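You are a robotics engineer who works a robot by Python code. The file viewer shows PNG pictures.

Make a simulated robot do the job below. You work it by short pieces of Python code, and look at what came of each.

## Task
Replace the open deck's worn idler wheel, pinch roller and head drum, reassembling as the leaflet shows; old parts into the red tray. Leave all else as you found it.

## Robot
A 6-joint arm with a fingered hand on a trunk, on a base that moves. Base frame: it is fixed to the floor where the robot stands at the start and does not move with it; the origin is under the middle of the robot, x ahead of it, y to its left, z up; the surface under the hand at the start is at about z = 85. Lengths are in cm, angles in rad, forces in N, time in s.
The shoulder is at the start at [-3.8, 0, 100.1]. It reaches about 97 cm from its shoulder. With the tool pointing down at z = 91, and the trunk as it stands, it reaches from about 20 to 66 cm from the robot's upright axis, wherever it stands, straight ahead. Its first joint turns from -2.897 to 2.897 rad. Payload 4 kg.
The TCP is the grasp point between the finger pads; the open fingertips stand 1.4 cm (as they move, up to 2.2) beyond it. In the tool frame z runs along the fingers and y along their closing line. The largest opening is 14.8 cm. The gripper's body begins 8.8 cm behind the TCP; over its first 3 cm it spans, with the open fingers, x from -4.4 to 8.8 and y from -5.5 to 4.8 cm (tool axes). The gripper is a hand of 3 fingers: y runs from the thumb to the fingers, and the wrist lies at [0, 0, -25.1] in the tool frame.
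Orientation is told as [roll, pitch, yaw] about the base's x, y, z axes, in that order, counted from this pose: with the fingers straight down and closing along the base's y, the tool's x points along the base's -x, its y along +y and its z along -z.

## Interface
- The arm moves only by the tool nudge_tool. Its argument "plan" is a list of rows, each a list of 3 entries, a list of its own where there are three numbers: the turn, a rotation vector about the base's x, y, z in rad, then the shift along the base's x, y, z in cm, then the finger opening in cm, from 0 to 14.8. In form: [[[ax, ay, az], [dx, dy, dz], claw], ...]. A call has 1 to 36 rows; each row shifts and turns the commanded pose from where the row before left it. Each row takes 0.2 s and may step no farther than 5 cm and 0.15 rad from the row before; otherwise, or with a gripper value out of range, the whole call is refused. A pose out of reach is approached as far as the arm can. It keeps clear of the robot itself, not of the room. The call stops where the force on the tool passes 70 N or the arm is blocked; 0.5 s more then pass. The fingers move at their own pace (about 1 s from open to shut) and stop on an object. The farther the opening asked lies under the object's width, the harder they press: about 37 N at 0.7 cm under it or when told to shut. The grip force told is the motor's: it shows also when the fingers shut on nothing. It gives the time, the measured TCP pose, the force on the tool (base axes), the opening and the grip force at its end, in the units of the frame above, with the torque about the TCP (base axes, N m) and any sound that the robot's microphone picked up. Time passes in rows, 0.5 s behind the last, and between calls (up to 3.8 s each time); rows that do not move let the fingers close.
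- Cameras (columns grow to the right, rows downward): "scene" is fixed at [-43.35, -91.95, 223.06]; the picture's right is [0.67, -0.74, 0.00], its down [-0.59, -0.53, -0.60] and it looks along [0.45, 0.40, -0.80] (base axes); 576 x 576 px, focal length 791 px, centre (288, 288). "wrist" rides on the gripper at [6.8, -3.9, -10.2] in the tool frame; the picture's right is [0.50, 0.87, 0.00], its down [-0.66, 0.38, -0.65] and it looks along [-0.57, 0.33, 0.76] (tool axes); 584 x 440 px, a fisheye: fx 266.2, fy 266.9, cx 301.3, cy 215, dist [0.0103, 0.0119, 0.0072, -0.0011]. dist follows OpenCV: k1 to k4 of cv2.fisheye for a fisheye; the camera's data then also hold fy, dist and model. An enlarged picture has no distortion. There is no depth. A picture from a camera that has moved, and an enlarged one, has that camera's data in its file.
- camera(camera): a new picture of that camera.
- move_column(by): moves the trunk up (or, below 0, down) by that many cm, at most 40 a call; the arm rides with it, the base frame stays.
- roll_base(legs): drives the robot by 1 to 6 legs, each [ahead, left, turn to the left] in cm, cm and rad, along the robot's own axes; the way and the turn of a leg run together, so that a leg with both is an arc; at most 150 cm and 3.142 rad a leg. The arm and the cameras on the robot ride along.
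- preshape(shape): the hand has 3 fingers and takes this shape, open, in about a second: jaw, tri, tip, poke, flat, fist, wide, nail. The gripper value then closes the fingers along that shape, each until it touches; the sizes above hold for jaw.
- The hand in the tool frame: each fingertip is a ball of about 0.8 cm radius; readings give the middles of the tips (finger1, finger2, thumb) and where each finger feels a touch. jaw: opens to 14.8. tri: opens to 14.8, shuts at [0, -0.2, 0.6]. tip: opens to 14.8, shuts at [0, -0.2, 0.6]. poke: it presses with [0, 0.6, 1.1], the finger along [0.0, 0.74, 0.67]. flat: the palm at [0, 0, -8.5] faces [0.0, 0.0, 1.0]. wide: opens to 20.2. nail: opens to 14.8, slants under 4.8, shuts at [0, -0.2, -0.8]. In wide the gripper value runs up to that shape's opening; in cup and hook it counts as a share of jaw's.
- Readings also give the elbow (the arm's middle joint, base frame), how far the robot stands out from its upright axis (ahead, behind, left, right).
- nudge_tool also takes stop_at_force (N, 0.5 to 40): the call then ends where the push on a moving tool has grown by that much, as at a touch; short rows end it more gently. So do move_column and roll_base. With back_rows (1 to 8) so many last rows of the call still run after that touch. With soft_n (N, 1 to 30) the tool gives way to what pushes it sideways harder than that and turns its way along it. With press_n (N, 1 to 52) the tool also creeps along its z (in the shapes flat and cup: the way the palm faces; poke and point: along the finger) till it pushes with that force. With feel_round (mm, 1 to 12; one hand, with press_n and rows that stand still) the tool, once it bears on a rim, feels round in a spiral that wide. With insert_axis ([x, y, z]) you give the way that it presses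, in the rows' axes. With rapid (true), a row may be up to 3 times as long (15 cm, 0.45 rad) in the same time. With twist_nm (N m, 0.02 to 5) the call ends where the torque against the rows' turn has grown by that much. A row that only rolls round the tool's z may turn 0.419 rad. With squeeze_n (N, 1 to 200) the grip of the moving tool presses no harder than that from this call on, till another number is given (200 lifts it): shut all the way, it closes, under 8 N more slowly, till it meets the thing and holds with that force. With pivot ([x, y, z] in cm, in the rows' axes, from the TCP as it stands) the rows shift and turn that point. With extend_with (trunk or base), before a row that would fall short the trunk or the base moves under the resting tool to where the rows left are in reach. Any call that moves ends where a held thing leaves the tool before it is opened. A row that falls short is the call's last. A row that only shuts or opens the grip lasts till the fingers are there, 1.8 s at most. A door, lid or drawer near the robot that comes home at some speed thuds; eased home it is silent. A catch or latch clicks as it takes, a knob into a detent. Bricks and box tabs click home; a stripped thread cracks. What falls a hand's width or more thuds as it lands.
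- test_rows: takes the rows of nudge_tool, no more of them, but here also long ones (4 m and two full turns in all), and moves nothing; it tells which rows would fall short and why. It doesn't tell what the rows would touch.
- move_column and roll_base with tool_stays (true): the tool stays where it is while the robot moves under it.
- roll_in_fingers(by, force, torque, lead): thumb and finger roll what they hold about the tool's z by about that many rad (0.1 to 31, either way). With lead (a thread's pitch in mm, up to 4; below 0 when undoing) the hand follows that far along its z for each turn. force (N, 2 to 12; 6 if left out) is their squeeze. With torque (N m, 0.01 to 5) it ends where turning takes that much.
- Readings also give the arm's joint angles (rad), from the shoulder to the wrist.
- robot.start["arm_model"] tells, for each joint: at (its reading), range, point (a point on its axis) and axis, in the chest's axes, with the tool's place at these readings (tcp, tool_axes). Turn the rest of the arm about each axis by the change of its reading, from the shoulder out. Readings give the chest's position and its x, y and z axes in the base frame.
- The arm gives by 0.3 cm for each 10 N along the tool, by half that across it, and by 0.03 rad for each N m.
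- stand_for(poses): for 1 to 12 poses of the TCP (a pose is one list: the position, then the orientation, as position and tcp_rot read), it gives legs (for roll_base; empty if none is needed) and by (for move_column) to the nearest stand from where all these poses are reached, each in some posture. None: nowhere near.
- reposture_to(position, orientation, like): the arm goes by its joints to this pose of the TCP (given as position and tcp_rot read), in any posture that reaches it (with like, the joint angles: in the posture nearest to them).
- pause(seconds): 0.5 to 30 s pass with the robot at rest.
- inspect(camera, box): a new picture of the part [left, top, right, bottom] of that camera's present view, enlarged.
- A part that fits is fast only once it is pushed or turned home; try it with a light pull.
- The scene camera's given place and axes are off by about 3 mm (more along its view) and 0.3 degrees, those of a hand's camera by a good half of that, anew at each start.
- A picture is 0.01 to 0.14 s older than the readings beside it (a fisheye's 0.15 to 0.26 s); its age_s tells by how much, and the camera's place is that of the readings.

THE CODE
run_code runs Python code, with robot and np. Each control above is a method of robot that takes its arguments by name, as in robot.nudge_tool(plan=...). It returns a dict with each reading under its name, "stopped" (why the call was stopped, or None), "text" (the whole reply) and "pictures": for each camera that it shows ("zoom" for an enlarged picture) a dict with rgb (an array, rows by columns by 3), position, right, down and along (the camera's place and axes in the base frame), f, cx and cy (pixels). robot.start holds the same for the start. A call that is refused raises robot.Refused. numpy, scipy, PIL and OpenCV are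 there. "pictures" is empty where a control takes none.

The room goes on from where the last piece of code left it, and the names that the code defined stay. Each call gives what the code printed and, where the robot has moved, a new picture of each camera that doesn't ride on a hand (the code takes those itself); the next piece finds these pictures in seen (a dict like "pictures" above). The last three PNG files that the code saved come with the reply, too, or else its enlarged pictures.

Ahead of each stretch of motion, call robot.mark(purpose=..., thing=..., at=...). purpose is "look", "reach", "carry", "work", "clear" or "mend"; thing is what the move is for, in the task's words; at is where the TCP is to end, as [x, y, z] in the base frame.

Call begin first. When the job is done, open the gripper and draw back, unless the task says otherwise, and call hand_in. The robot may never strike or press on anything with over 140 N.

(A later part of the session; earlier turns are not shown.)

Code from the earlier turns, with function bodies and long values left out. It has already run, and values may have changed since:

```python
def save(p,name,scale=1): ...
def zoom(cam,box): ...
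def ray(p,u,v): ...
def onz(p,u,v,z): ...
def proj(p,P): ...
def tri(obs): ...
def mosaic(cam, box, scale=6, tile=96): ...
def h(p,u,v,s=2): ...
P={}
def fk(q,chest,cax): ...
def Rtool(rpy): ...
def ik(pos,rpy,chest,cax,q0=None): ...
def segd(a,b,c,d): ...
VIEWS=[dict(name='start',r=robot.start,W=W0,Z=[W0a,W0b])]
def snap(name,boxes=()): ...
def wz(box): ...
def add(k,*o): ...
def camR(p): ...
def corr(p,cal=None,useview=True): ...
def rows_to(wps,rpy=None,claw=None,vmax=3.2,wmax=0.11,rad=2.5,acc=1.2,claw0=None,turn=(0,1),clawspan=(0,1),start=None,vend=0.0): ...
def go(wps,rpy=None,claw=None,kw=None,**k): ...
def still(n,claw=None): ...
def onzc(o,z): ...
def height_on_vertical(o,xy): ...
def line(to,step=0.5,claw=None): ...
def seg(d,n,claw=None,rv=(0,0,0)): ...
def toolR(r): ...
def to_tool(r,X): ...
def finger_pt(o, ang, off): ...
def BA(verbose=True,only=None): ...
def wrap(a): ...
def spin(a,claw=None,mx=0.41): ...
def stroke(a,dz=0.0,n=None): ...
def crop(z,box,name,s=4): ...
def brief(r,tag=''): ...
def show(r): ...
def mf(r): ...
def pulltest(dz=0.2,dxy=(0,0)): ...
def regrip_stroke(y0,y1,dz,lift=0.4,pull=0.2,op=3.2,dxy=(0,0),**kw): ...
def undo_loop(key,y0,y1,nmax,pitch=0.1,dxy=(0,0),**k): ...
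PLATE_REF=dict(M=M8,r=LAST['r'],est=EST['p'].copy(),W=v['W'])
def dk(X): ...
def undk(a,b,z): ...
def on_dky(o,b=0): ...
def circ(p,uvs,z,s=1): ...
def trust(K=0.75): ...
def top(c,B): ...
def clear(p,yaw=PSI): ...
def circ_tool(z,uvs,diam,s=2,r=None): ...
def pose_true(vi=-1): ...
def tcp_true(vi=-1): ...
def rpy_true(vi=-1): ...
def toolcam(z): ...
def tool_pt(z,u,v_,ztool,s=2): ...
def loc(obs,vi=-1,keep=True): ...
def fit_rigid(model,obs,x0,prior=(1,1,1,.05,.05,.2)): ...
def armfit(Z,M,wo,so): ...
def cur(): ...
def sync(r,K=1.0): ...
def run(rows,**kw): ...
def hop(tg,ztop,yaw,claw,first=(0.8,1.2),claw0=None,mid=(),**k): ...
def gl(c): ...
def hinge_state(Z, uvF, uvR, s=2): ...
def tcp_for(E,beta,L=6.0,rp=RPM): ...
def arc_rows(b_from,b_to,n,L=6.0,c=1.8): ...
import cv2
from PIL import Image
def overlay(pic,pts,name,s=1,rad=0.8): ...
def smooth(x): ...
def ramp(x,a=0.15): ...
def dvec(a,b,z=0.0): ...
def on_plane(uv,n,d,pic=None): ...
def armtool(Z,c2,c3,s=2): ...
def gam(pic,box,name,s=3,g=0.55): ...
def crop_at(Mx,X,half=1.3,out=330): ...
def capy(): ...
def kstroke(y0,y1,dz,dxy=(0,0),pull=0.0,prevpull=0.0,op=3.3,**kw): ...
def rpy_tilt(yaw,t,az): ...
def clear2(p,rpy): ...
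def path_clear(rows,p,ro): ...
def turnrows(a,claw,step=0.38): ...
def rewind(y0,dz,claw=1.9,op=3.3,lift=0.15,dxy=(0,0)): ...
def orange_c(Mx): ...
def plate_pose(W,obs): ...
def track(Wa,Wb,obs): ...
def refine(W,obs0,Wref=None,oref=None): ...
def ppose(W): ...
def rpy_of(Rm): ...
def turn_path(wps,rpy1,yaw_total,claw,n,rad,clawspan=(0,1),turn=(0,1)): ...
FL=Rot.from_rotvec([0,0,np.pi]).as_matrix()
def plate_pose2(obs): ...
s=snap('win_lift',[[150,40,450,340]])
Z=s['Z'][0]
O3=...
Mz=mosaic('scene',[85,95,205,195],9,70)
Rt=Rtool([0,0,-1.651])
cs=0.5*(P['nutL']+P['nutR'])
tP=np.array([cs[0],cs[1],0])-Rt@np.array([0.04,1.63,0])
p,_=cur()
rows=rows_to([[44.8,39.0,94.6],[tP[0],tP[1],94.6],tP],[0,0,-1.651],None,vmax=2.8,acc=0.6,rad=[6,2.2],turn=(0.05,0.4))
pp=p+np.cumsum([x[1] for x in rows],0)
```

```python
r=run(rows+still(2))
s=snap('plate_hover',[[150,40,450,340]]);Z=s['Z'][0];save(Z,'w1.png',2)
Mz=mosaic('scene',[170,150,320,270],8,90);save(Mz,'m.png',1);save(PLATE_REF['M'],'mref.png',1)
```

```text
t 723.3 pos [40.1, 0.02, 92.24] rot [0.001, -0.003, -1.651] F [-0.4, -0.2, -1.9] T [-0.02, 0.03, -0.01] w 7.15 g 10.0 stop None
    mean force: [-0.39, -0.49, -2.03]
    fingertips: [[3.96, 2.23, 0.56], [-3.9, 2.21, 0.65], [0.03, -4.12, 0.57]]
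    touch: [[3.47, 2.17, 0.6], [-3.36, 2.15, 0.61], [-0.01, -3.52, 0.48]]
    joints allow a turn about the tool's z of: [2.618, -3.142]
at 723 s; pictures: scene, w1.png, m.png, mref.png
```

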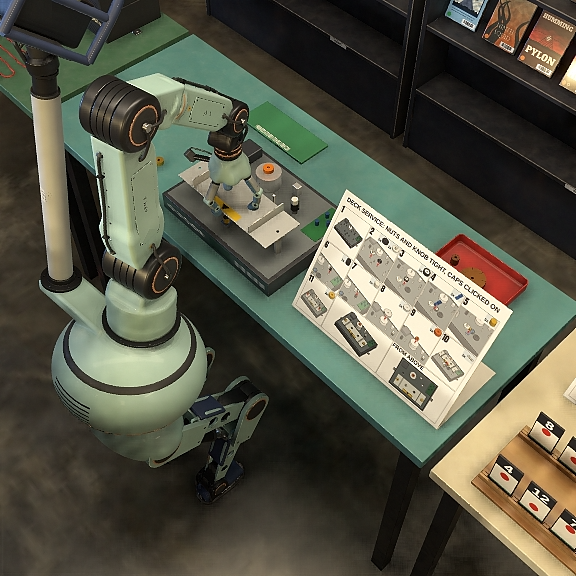

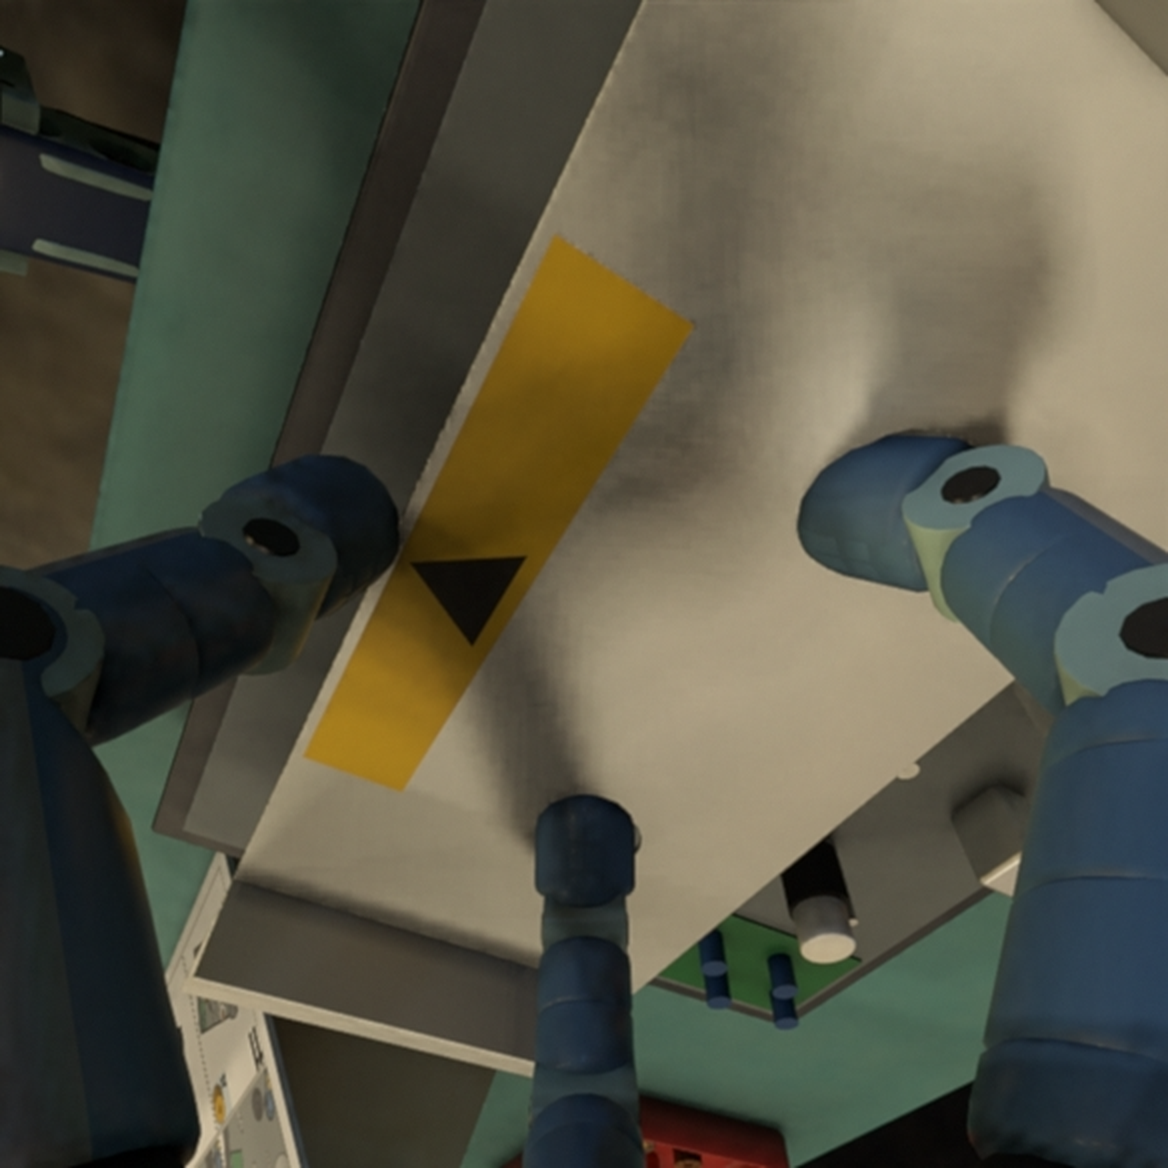

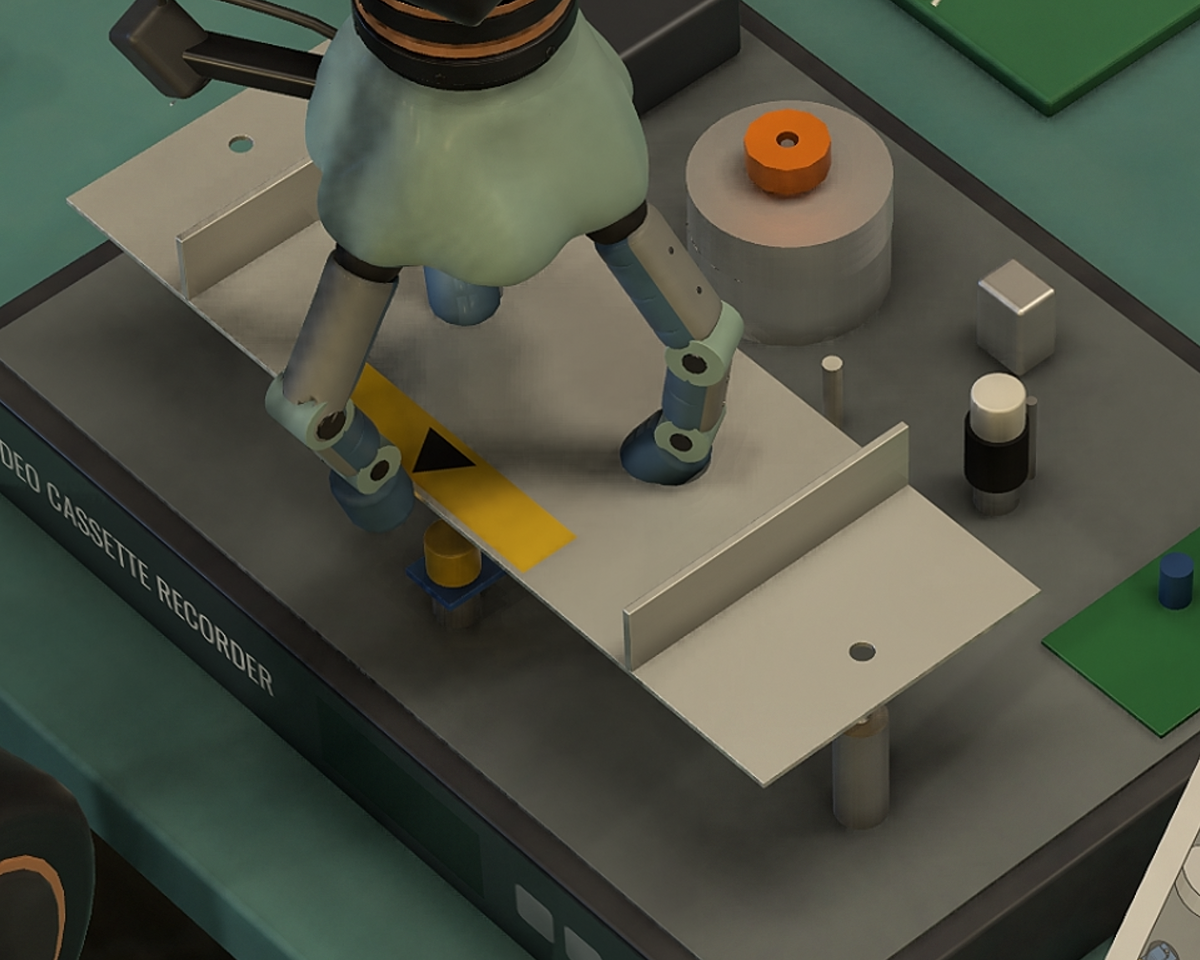

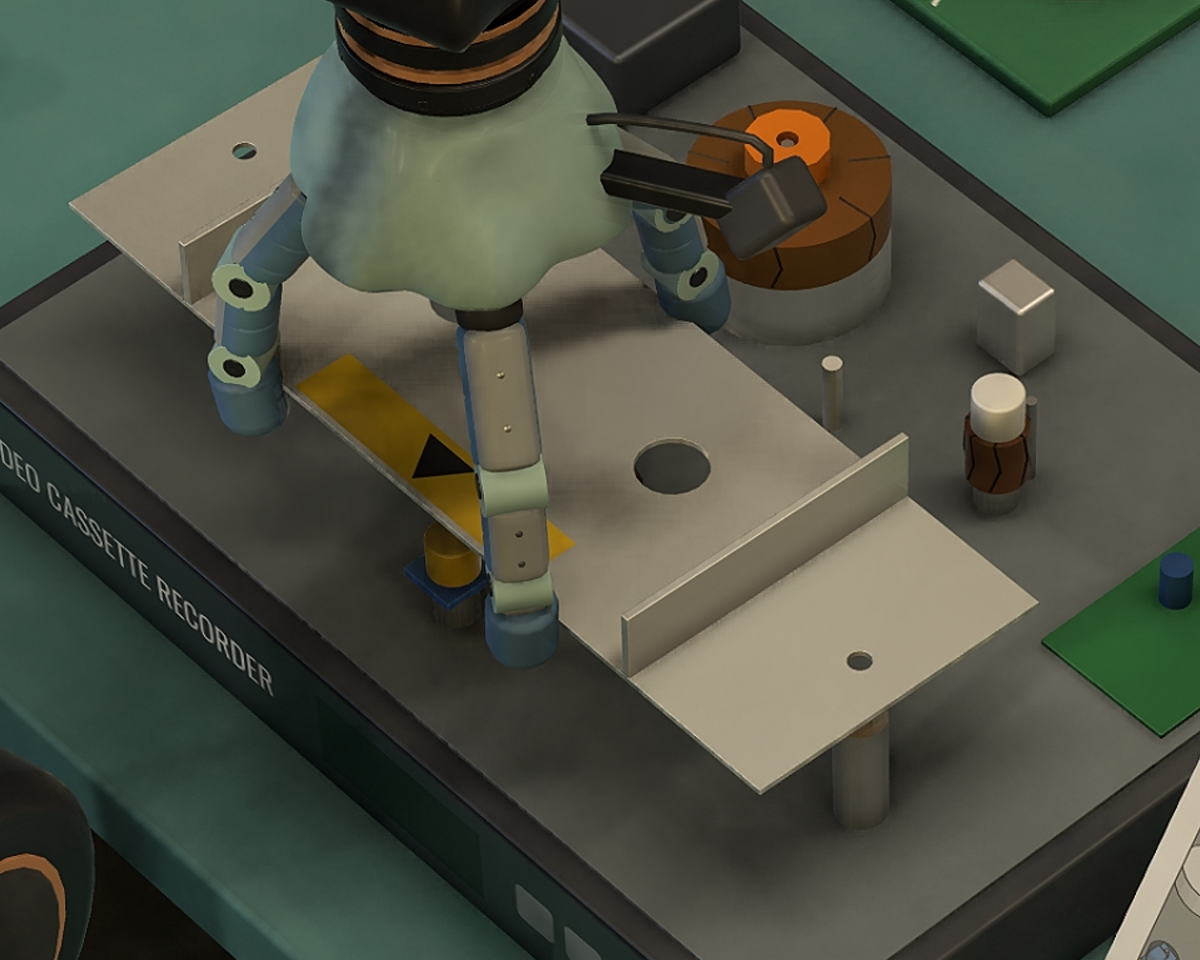

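```python
O4={'lab_FL':(557,236),'lab_BL':(695,326),'lab_FR':(304,756),'lab_BR':(403,791),'tri_tip':(412,563),'tri_L':(527,557),'tri_R':(473,647),'plateFR':(184,989)}
xP=plate_pose2({k:h(Z,*v) for k,v in O4.items()})
def crop(pic,c,rad,s):
    im=pic['rgb'][int(c[1])-rad:int(c[1])+rad,int(c[0])-rad:int(c[0])+rad]
    return cv2.resize(im,None,fx=s,fy=s,interpolation=cv2.INTER_CUBIC)
MR=PLATE_REF['M']
im=np.vstack([np.hstack([crop(M_,(242,148),40,6),crop(M_,(861,656),40,6)]) for M_ in (Mz,MR)]);Image.fromarray(im).save('c.png')
print(PLATE_REF['r']['position'],PLATE_REF['r']['tcp_rot'],PLATE_REF['est'])
for k in ('nutL','nutR'):
    for z in (90.78,91.77,92.05): print(k,z,np.round(proj(corr(Mz),np.r_[P[k][:2],z]),1))
```

```text
centre [0.06 1.76 0.19] rot [-1. 13.  4.] res 0.0014 holes [array([4.55, 2.74, 0.13]), array([-4.45,  2.71,  0.25])] edge [ 0.07 -3.41  0.2 ]
[39.65, 0.16, 91.6] [0.001, 0.003, 1.485] [39.57  0.17 91.51]
nutL 90.78 [239.3 172.6]
nutL 91.77 [236.4 148.3]
nutL 92.05 [235.6 141.4]
nutR 90.78 [859.5 678.1]
nutR 91.77 [859.3 654.5]
nutR 92.05 [859.2 647.8]
at 723 s; pictures: c.png
```

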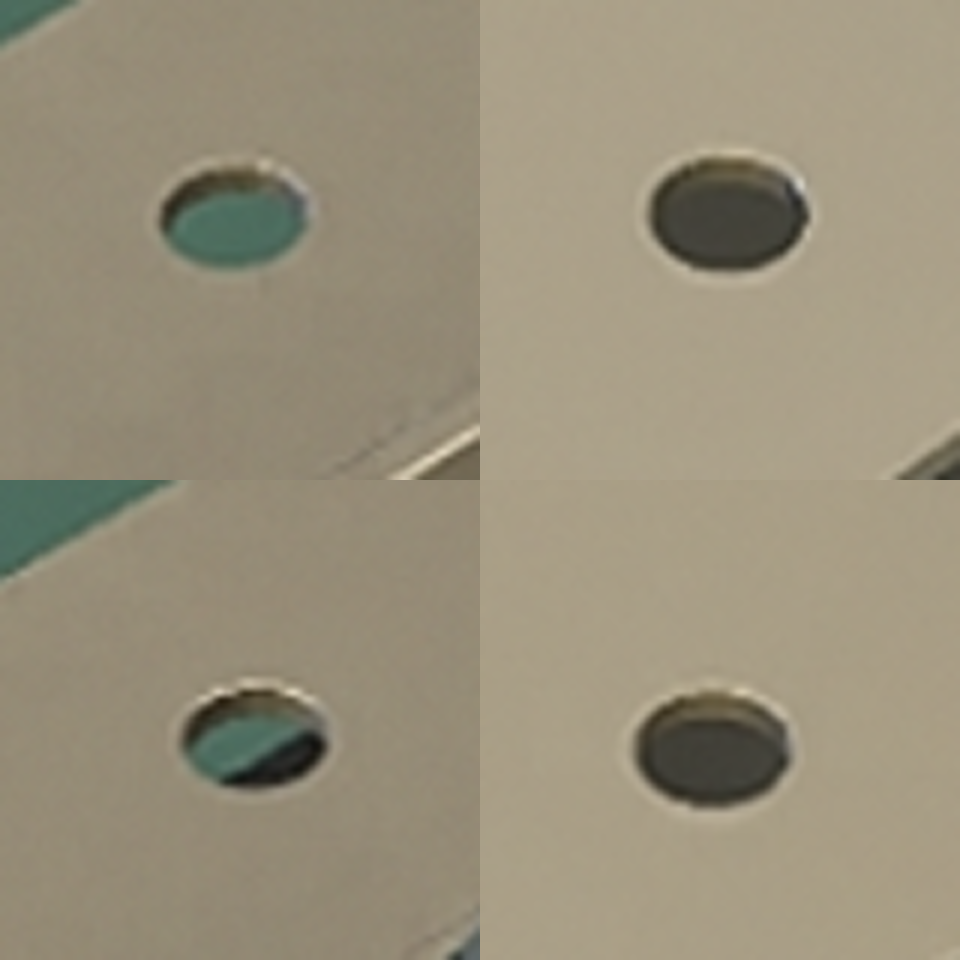

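```python
print(cur())
r=run(seg([-0.06,0.06,-0.68],3,rv=(0,0,0.003))+still(1),stop_at_force=3)
Mz=mosaic('scene',[170,150,320,270],8,90)
A=mosaic('scene',[190,160,212,182],24,26);B=mosaic('scene',[267,222,289,244],24,26)
Image.fromarray(np.hstack([A['rgb'],B['rgb']])).save('c.png')
for k,M_ in (('nutL',A),('nutR',B)):
    for z in (90.78,91.3): print(k,z,np.round(proj(corr(M_),np.r_[P[k][:2],z]),1))
```

```text
(array([40.1 ,  0.05, 92.13]), array([ 0.  , -0.  , -1.65]))
t 724.3 pos [39.99, 0.11, 91.54] rot [0.001, -0.003, -1.651] F [-0.4, 0.5, -1.9] T [-0.02, 0.0, -0.02] w 7.15 g 9.9 stop None
    fingertips: [[3.96, 2.23, 0.56], [-3.9, 2.21, 0.65], [0.03, -4.12, 0.57]]
    touch: [[3.51, 2.24, 0.57], [-3.4, 2.2, 0.59], [-0.03, -3.47, 0.52]]
    joints allow a turn about the tool's z of: [2.618, -3.142]
nutL 90.78 [237.9 277.7]
nutL 91.3 [233.3 239.6]
nutR 90.78 [250.6 306.3]
nutR 91.3 [250.2 269.2]
at 724 s; pictures: scene, c.png
```

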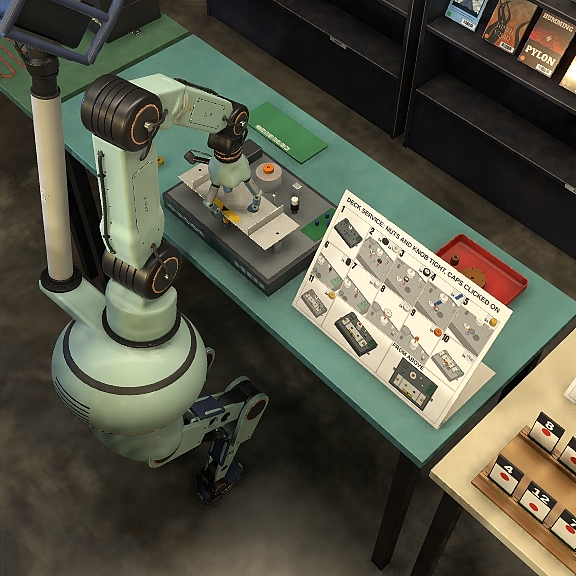

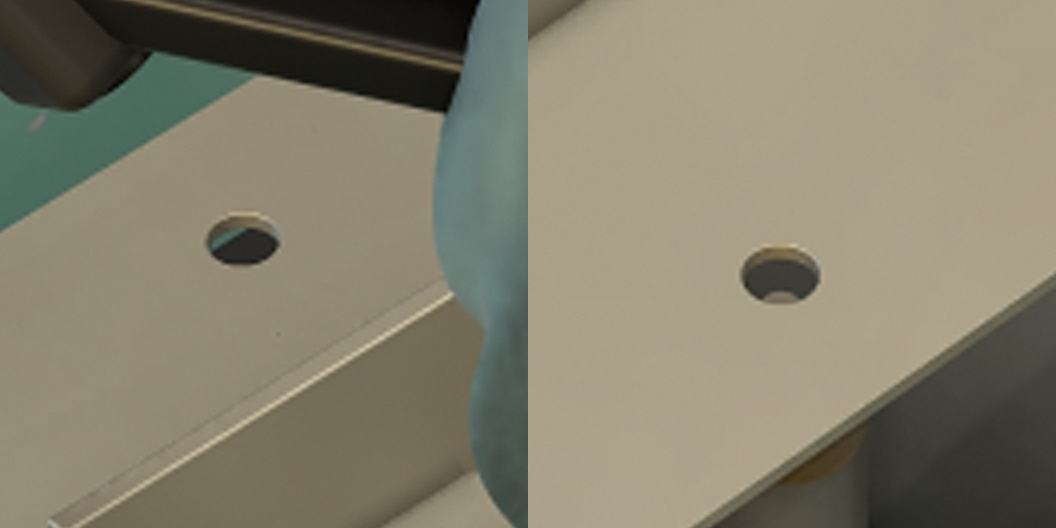

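```python
r=run(seg([-0.01,0.025,-0.2],1)+seg([0,0,-0.6],4)+seg([0,0,-1.1],5),stop_at_force=2.8)
print(r['text'][:300])
A=mosaic('scene',[190,160,212,182],24,26);B=mosaic('scene',[267,222,289,244],24,26)
Image.fromarray(np.hstack([A['rgb'],B['rgb']])).save('c.png')
for k,M_ in (('nutL',A),('nutR',B)):
    for z in (90.78,89.37): print(k,z,np.round(proj(corr(M_),np.r_[P[k][:2],z]),1))
```

```text
t 725.6 pos [40.02, 0.17, 91.23] rot [0.001, -0.003, -1.651] F [0.2, -1.5, -1.9] T [0.0, 0.08, -0.03] w 7.12 g 9.9 stop stopped in row 4: the force on the tool changed by as much as was asked; the commanded pose now lies on the row's line, as far along as the tool got
    fingertips: [[3.85, 2.22, 0.58], [-3.88, 2.36, 0.65], [-0.03, -4.11, 0.59]]
    touch: [[3.47, 2.3, 0.55], [-3.62, 2.14, 0.57], [-0.02, -3.53, 0.57]]
    joints allow a turn about the tool's z of: [2.618, -3.142]
    stopped in row 4: the force on the tool changed by as much as was asked; the commanded pose now lies on the row's line, as far along as the tool got
t: 725.6
position: [40.02, 0.17, 91.23]
tcp_rot: [0.001, -0.003, -1.651]
ft_force: [0.2, -1.5, -1.9]
ft_torque: [0.0, 0.08, -0.03]
grip_width: 7.12
grasp_force: 9.9
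shape: wide
fingertips: [[3.85, 2.22, 0.58], [-3.88, 2.36, 0.65], [-0.03, -4.11, 0.59]]
touch: [[3.47, 2.3, 0.55], [-3.62, 2.14, 0.57],
nutL 90.78 [237.9 277.7]
nutL 89.37 [250.  380.2]
nutR 90.78 [250.6 306.3]
nutR 89.37 [251.7 406. ]
at 726 s; pictures: scene, c.png
```

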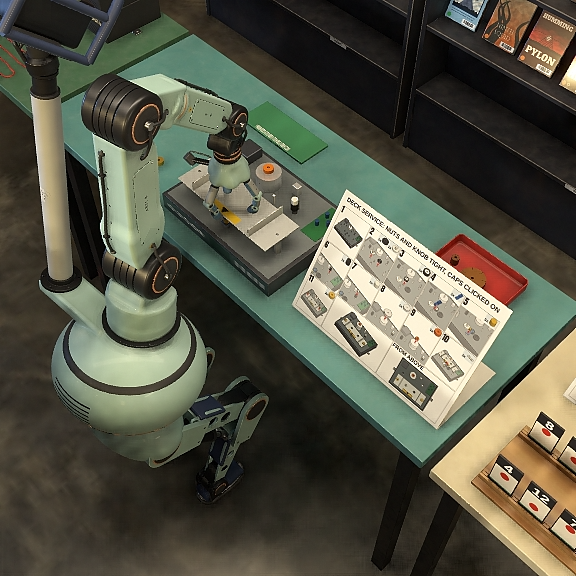

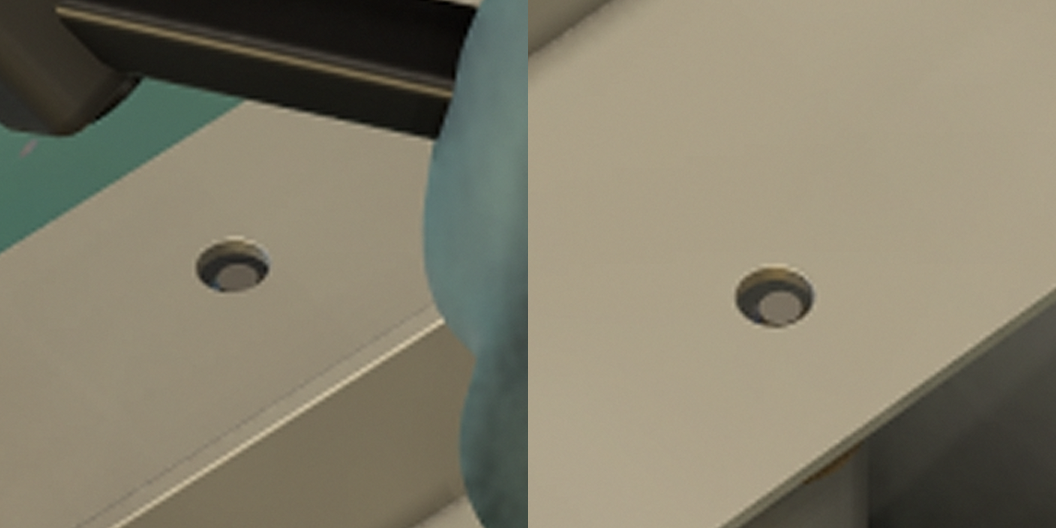

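```python
r=run(seg([0.025,-0.055,-0.15],1)+seg([0,0,-0.5],3)+seg([0,0,-0.95],4),stop_at_force=4)
print(r['text'][:300])
A=mosaic('scene',[190,160,212,182],24,26);B=mosaic('scene',[267,222,289,244],24,26)
Image.fromarray(np.hstack([A['rgb'],B['rgb']])).save('c.png')
```

```text
t 728.2 pos [40.08, 0.1, 89.73] rot [0.003, -0.003, -1.651] F [-0.1, -0.4, -1.8] T [-0.01, 0.01, 0.03] w 7.2 g 10.0 stop stopped in row 8: the force on the tool changed by as much as was asked; the commanded pose now lies on the row's line, as far along as the tool got
    fingertips: [[3.85, 2.22, 0.58], [-3.88, 2.36, 0.65], [0.03, -4.13, 0.49]]
    touch: [[3.49, 2.22, 0.58], [-3.42, 2.23, 0.65], [0.06, -3.53, 0.51]]
    joints allow a turn about the tool's z of: [2.618, -3.142]
    stopped in row 8: the force on the tool changed by as much as was asked; the commanded pose now lies on the row's line, as far along as the tool got
t: 728.2
position: [40.08, 0.1, 89.73]
tcp_rot: [0.003, -0.003, -1.651]
ft_force: [-0.1, -0.4, -1.8]
ft_torque: [-0.01, 0.01, 0.03]
grip_width: 7.2
grasp_force: 10.0
shape: wide
fingertips: [[3.85, 2.22, 0.58], [-3.88, 2.36, 0.65], [0.03, -4.13, 0.49]]
touch: [[3.49, 2.22, 0.58], [-3.42, 2.23, 0.65]
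at 728 s; pictures: scene, c.png
```

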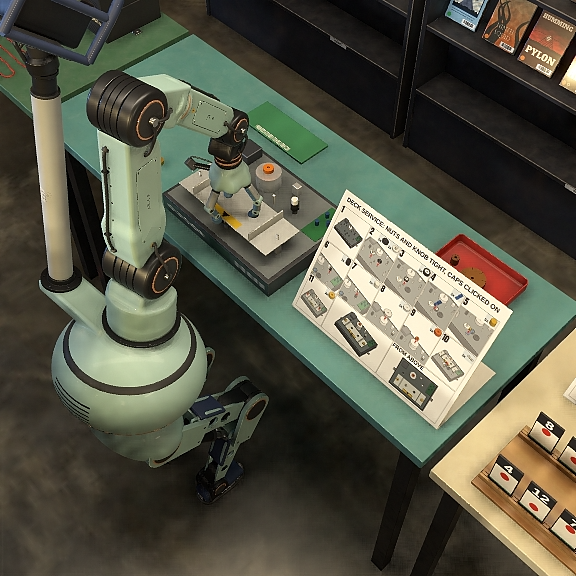

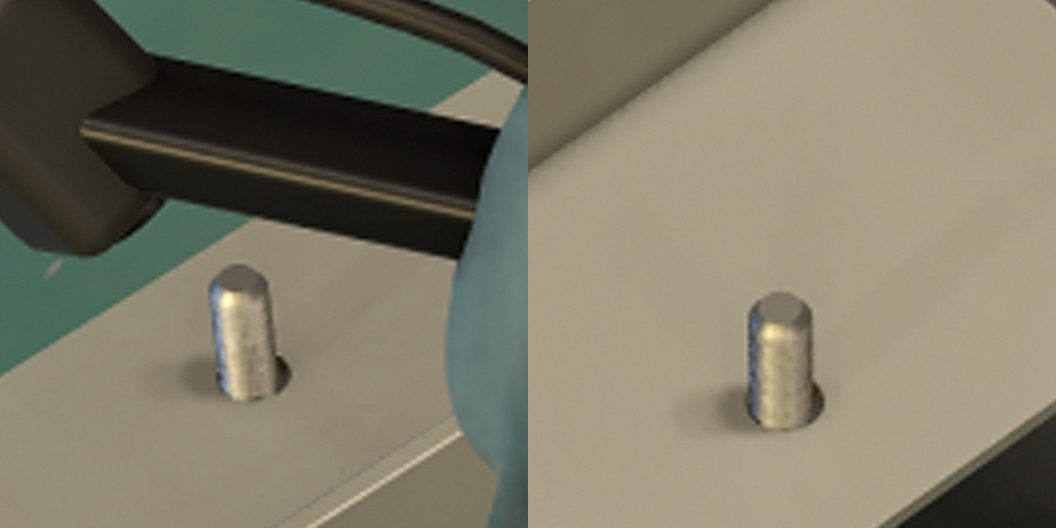

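```python
robot.mark(purpose='clear',thing='plate',at=[40.1,0.1,93.0])
r=run(seg([0,0,-0.06],1)+still(1,7.5)+still(1,8.0)+still(2,8.4))
A=mosaic('scene',[190,160,212,182],24,26);B=mosaic('scene',[267,222,289,244],24,26)
Image.fromarray(np.hstack([A['rgb'],B['rgb']])).save('c.png')
Mp=mosaic('scene',[85,95,205,195],9,70);save(Mp,'m.png',1)
s=snap('plate_set',[[150,40,450,340]]);Z=s['Z'][0];save(Z,'w1.png',1)
```

```text
t 729.8 pos [40.08, 0.12, 89.64] rot [0.003, -0.003, -1.651] F [-0.6, 0.2, -0.5] T [-0.01, -0.01, 0.06] w 8.29 g 0.1 stop None
    mean force: [-0.2, -0.15, 0.2]
    fingertips: [[4.31, 2.49, 0.53], [-4.22, 2.53, 0.54], [0.03, -4.91, 0.48]]
    joints allow a turn about the tool's z of: [2.618, -3.316]
at 730 s; pictures: scene, c.png, m.png, w1.png
```

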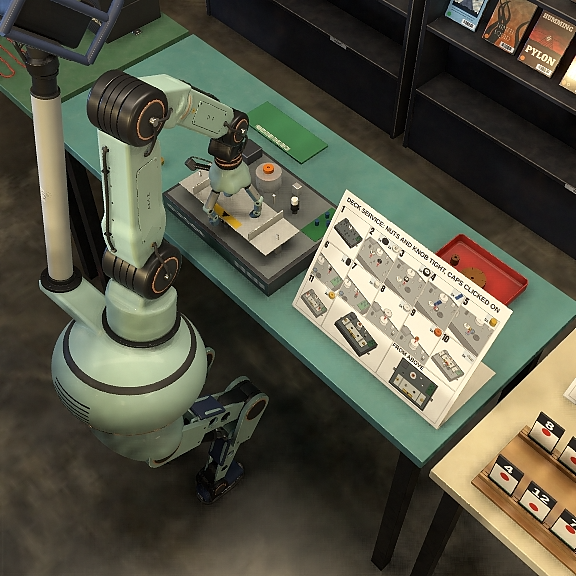

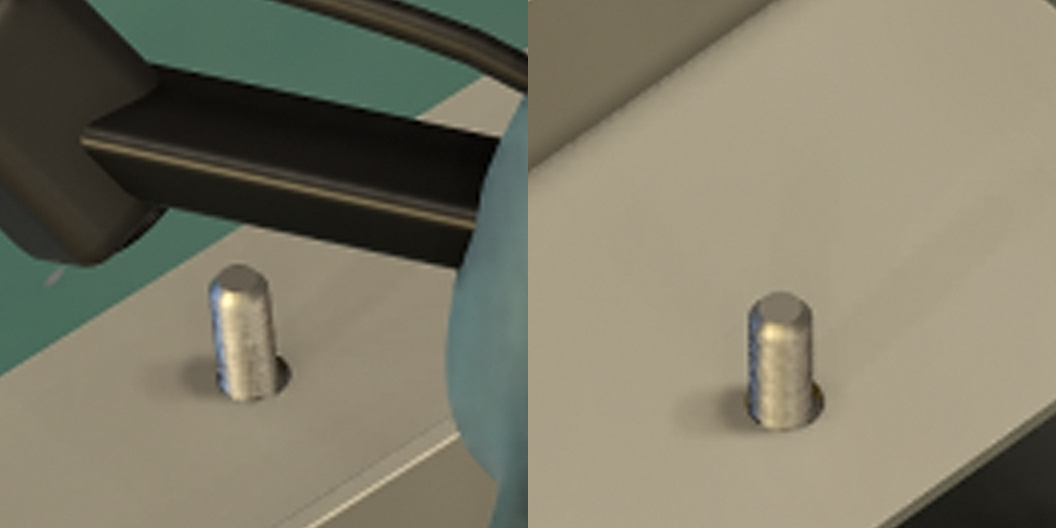

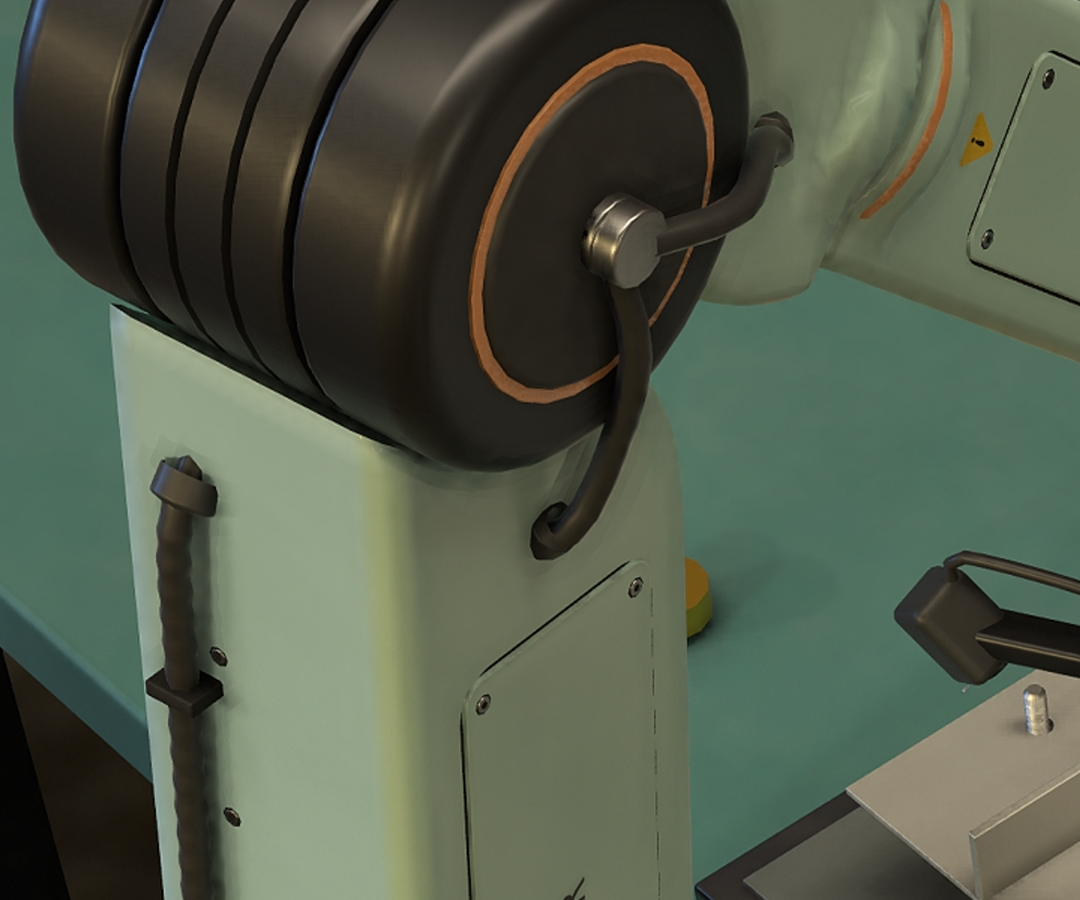

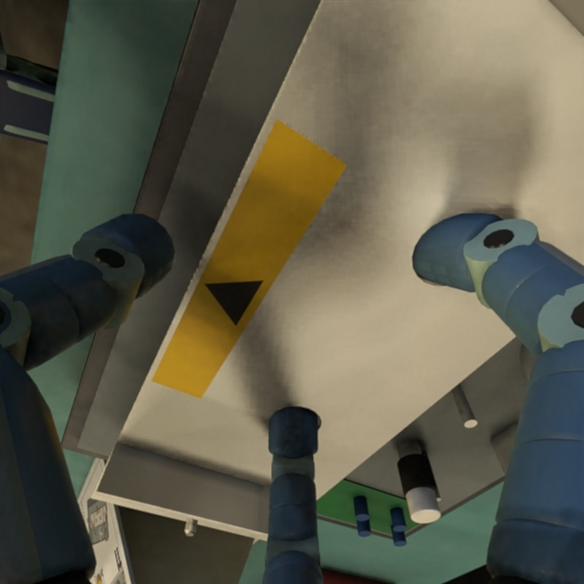

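```python
VN={v['name']:v for v in VIEWS}
ims=[]
for n in ('parkR','nutL_hover','parkL','nutR_grip'):
    v=VN[n];print(n,len(v['Z']),v['r'].get('grip_width'),v['r'].get('fingertips'),v['r'].get('touch'))
    ims.append(v['Z'][0]['rgb'] if v['Z'] else cv2.resize(v['W']['rgb'],(584,584)))
Image.fromarray(np.vstack([np.hstack(ims[:2]),np.hstack(ims[2:])])).save('c.png')
```

```text
parkR 1 1.95 [[1.52, 0.89, 0.61], [-1.63, 0.91, 0.64], [0.06, -1.78, 0.61]] [[1.18, 0.65, 0.6], [-1.01, 0.58, 0.58], [0.1, -1.3, 0.63]]
nutL_hover 3 3.43 [[2.22, 1.27, 0.57], [-2.17, 1.23, 0.61], [-0.03, -2.5, 0.64]] None
parkL 1 2.21 [[1.47, 0.85, 0.46], [-1.47, 0.91, 0.5], [-0.01, -1.77, 0.58]] [[1.11, 0.36, 0.47], [-1.22, 0.43, 0.46], [-0.09, -1.26, 0.5]]
nutR_grip 1 2.2 [[1.6, 0.9, 0.51], [-1.61, 0.88, 0.48], [-0.01, -1.83, 0.56]] [[1.13, 0.65, 0.51], [-1.09, 0.7, 0.51], [-0.02, -1.16, 0.5]]
at 730 s; pictures: c.png
```

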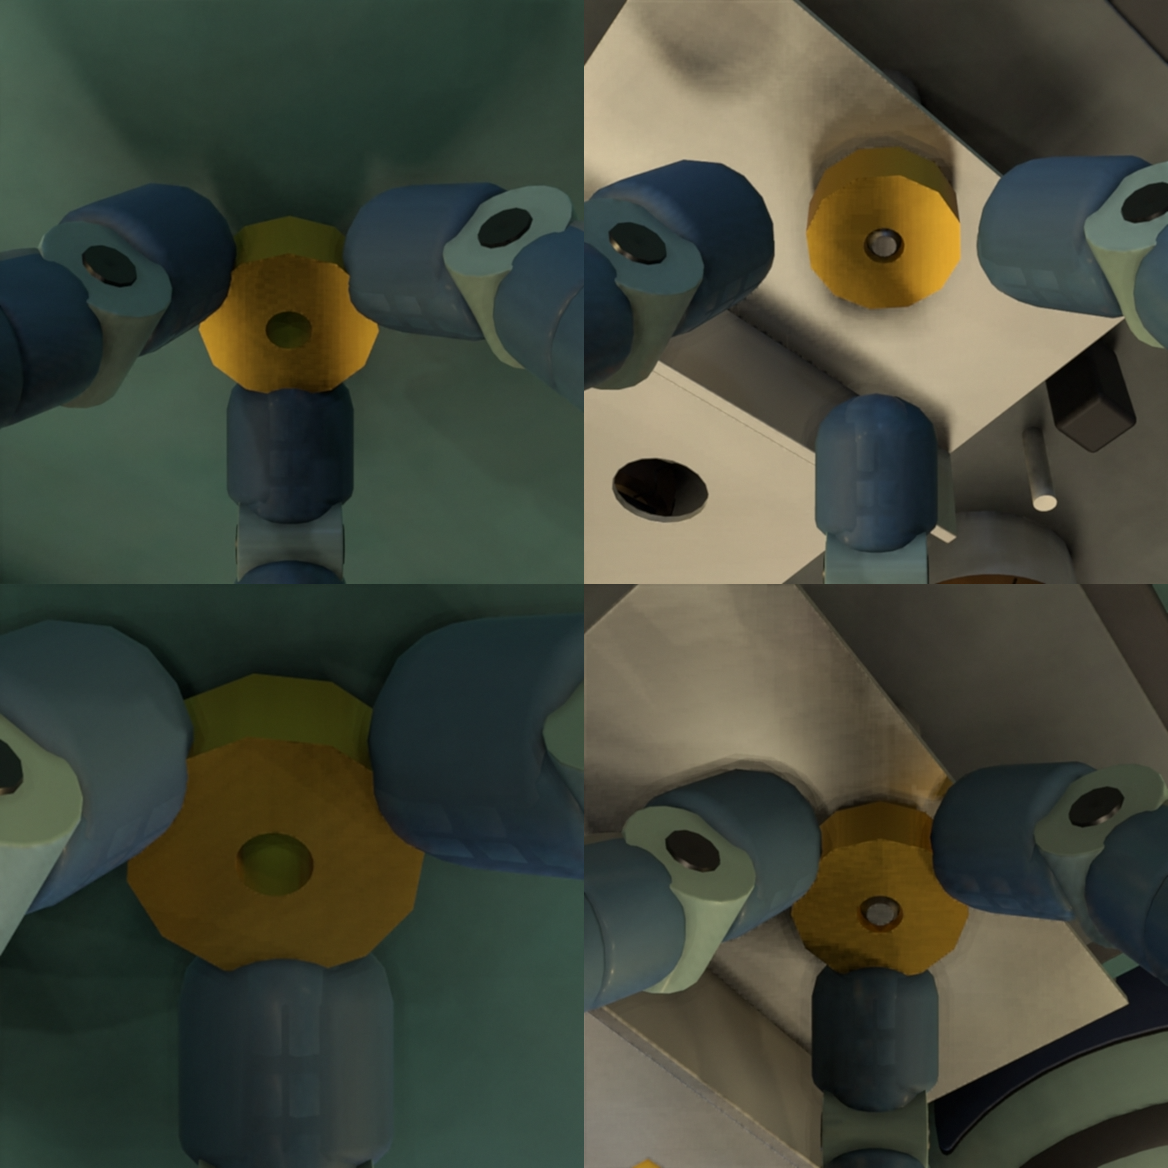

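```python
robot.mark(purpose='reach',thing='yellow nut (right)',at=[44.6,31.6,81.6])
rows=hop([44.6,31.58,83.9],95.0,-1.75,3.4,first=(0.7,1.3),rad=[2.0,6.0],clawspan=(0.05,0.6))
p,_=cur();pp=p+np.cumsum([x[1] for x in rows],0);print(len(rows),np.round(pp,1).tolist())
r=run(rows+still(1,3.4))
s=snap('nutR2_hover',[[220,110,380,270]]);Z=s['Z'][0];save(Z,'w1.png',2)
Mz=mosaic('scene',[170,150,320,270],8,90);save(Mz,'m.png',1)
```

```text
19 [[40.1, 0.1, 90.4], [40.1, 0.1, 91.7], [40.1, 0.1, 92.3], [40.1, 0.3, 94.1], [40.5, 2.9, 95.0], [40.9, 5.9, 95.0], [41.3, 8.9, 95.0], [41.8, 11.8, 95.0], [42.2, 14.8, 95.0], [42.6, 17.8, 95.0], [43.0, 20.8, 95.0], [43.5, 23.7, 95.0], [43.9, 26.7, 94.9], [44.3, 29.5, 94.0], [44.5, 31.2, 91.6], [44.6, 31.6, 88.6], [44.6, 31.6, 85.9], [44.6, 31.6, 84.4], [44.6, 31.6, 83.9]]
t 734.1 pos [44.63, 31.49, 83.85] rot [-0.001, -0.002, -1.747] F [0.3, -0.2, -0.3] T [0.01, -0.01, 0.01] w 3.24 g 0.0 stop None
    fingertips: [[2.06, 1.32, 0.49], [-2.06, 1.29, 0.57], [0.08, -2.58, 0.56]]
    joints allow a turn about the tool's z of: [1.745, -4.189]
at 734 s; pictures: scene, w1.png, m.png
```

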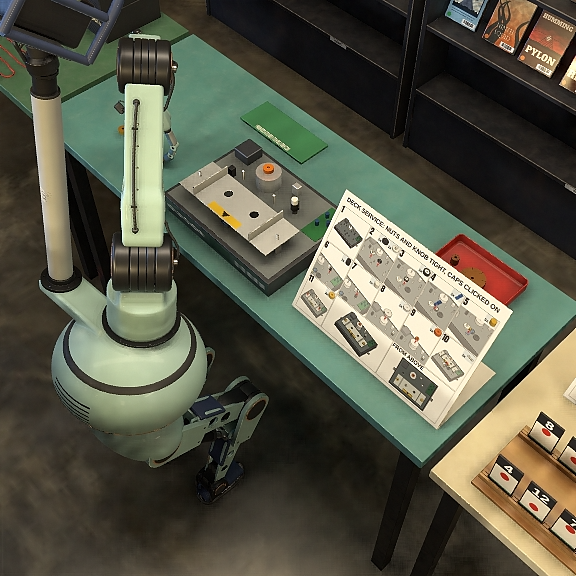

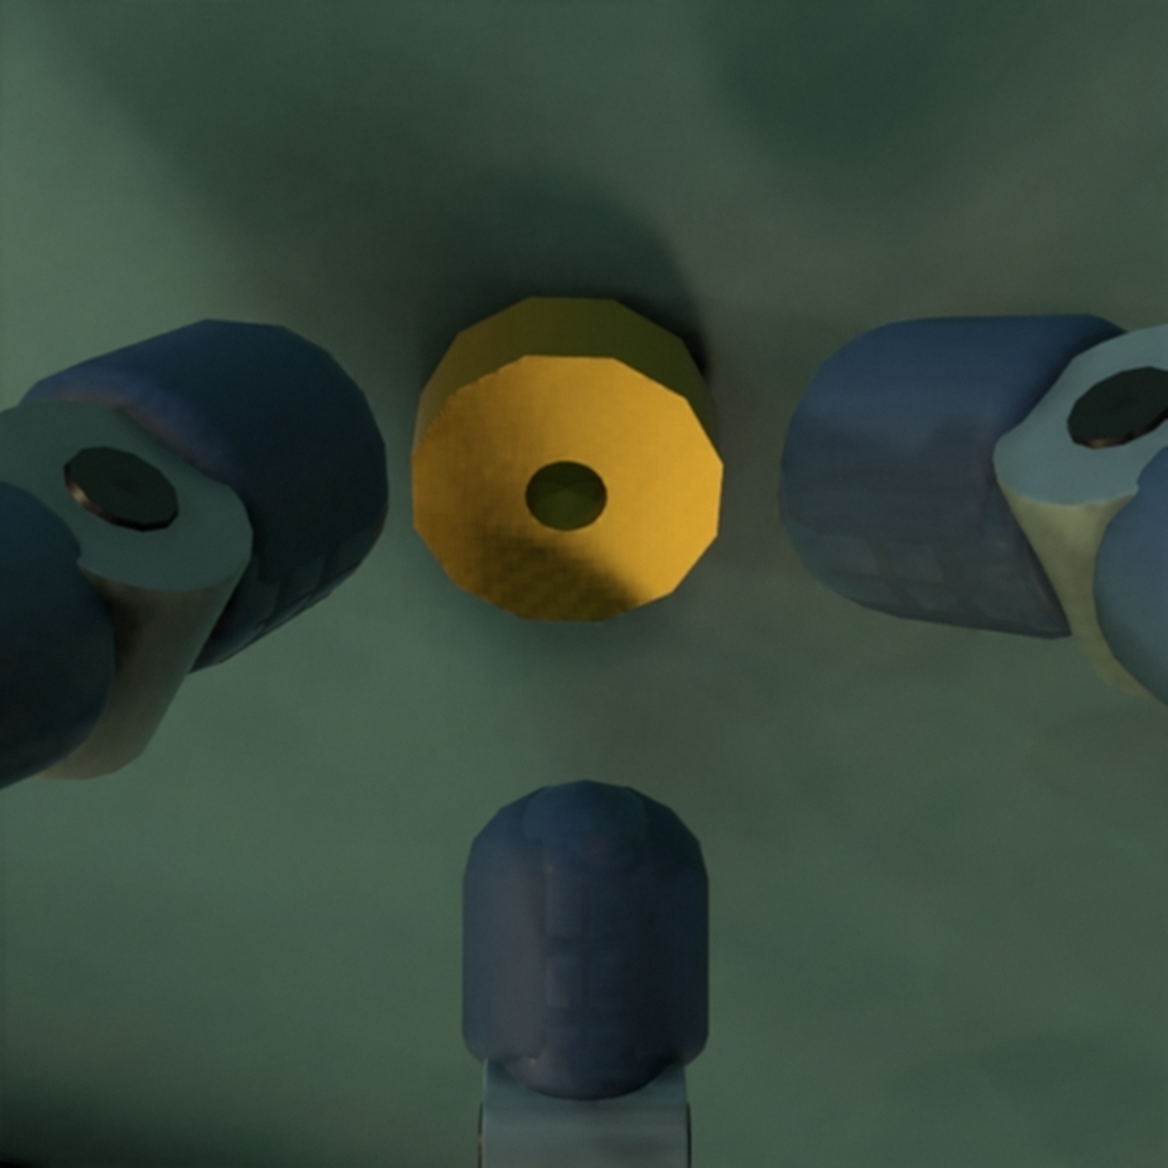

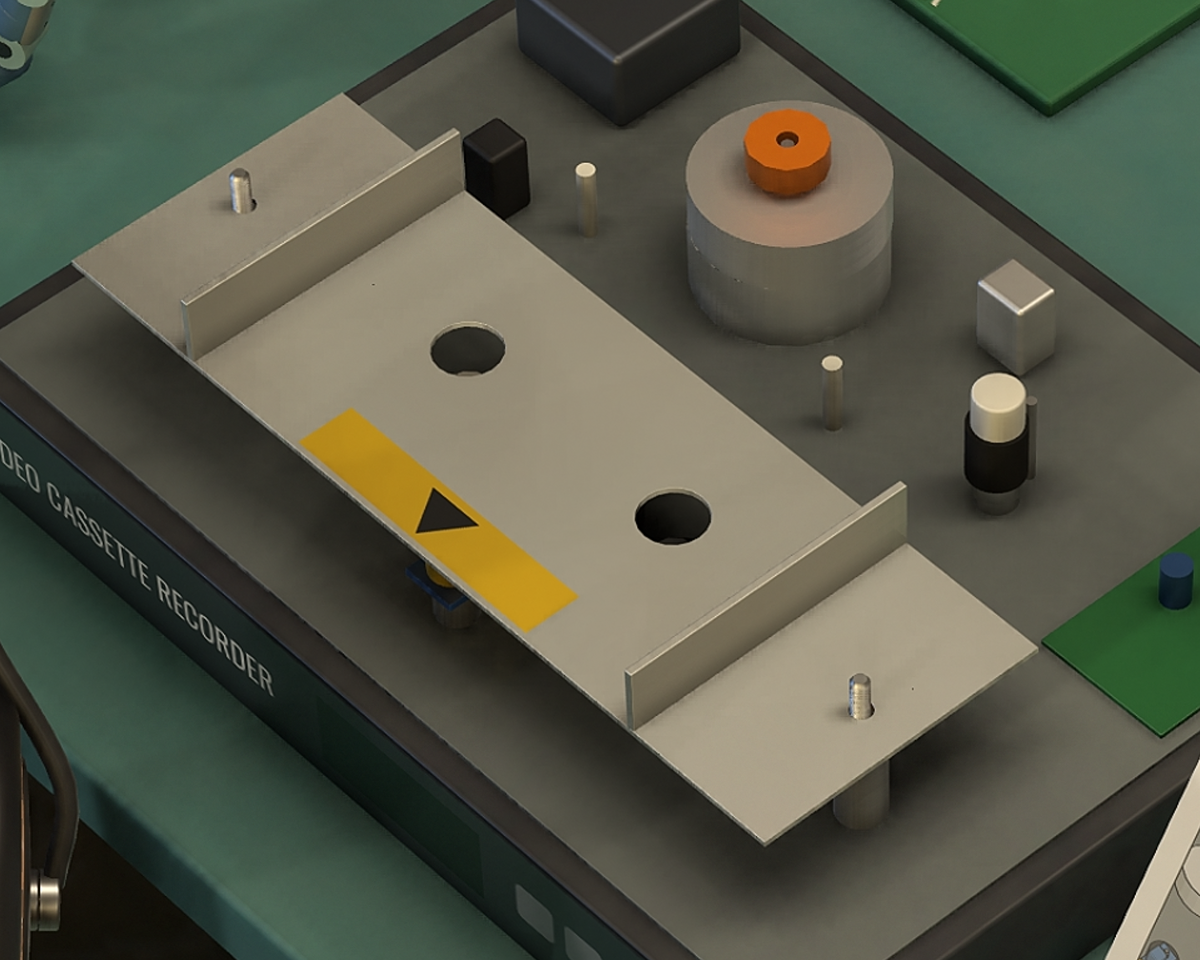

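```python
MPLATE=Mz
pts=[(529,356),(613,358),(685,396),(723,464),(719,535),(675,591),(599,621),(518,619),(452,583),(414,523),(414,455),(458,391)]
for d_ in (2.55,2.6,2.65): print(d_,np.round(circ_tool(Z,pts,d_),3))
p,ro=cur();print(p,ro)
print(np.round(tool_pt(Z,566,495,p[2]-81.5),3))
v=VN['nutL_hover'];print('ref',v['r']['position'],np.round(tool_pt(v['Z'][0],300,244,v['r']['position'][2]-90.77,s=1),3))
```

```text
2.55 [ 0.1  -0.11  2.03]
2.6 [-0.04 -0.04  2.27]
2.65 [-0.17  0.03  2.52]
[44.61 31.54 83.88] [-0.   -0.   -1.75]
[-0.09 -0.03  2.38]
ref [42.68, 13.41, 93.11] [0.13 0.17 2.34]
at 734 s; pictures: none, as the robot has not moved
```

```python
R_=Rtool([0,0,ro[2]]);d=R_@np.array([-0.06,-0.035,0]);d[2]=81.66-p[2]
r=run(seg([d[0],d[1],-1.2],2)+seg([0,0,d[2]+1.2],3),stop_at_force=3.5)
r=run(still(1,3.0)+still(1,2.6)+still(3,2.1),squeeze_n=5)
s=snap('nutR2_grip',[[220,110,380,270]]);Z=s['Z'][0];save(Z,'w1.png',2)
```

```text
t 735.6 pos [44.45, 31.51, 81.6] rot [-0.001, -0.002, -1.746] F [0.5, 0.2, -0.4] T [0.05, -0.01, -0.02] w 3.24 g 0.2 stop None
    fingertips: [[2.06, 1.32, 0.49], [-2.06, 1.29, 0.57], [0.08, -2.58, 0.56]]
    joints allow a turn about the tool's z of: [1.745, -4.189]
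t 737.1 pos [44.44, 31.51, 81.59] rot [-0.001, -0.002, -1.746] F [-0.4, 0.6, -0.2] T [-0.02, 0.04, -0.05] w 2.72 g 4.5 stop None
    mean force: [0.04, -0.07, 0.07]
    fingertips: [[1.59, 0.96, 0.54], [-1.63, 0.96, 0.48], [0.03, -1.9, 0.5]]
    touch: [[1.03, 0.57, 0.44], [-0.96, 0.7, 0.5], [0.0, -1.31, 0.53]]
    joints allow a turn about the tool's z of: [1.745, -4.189]
at 737 s; pictures: scene, w1.png
```

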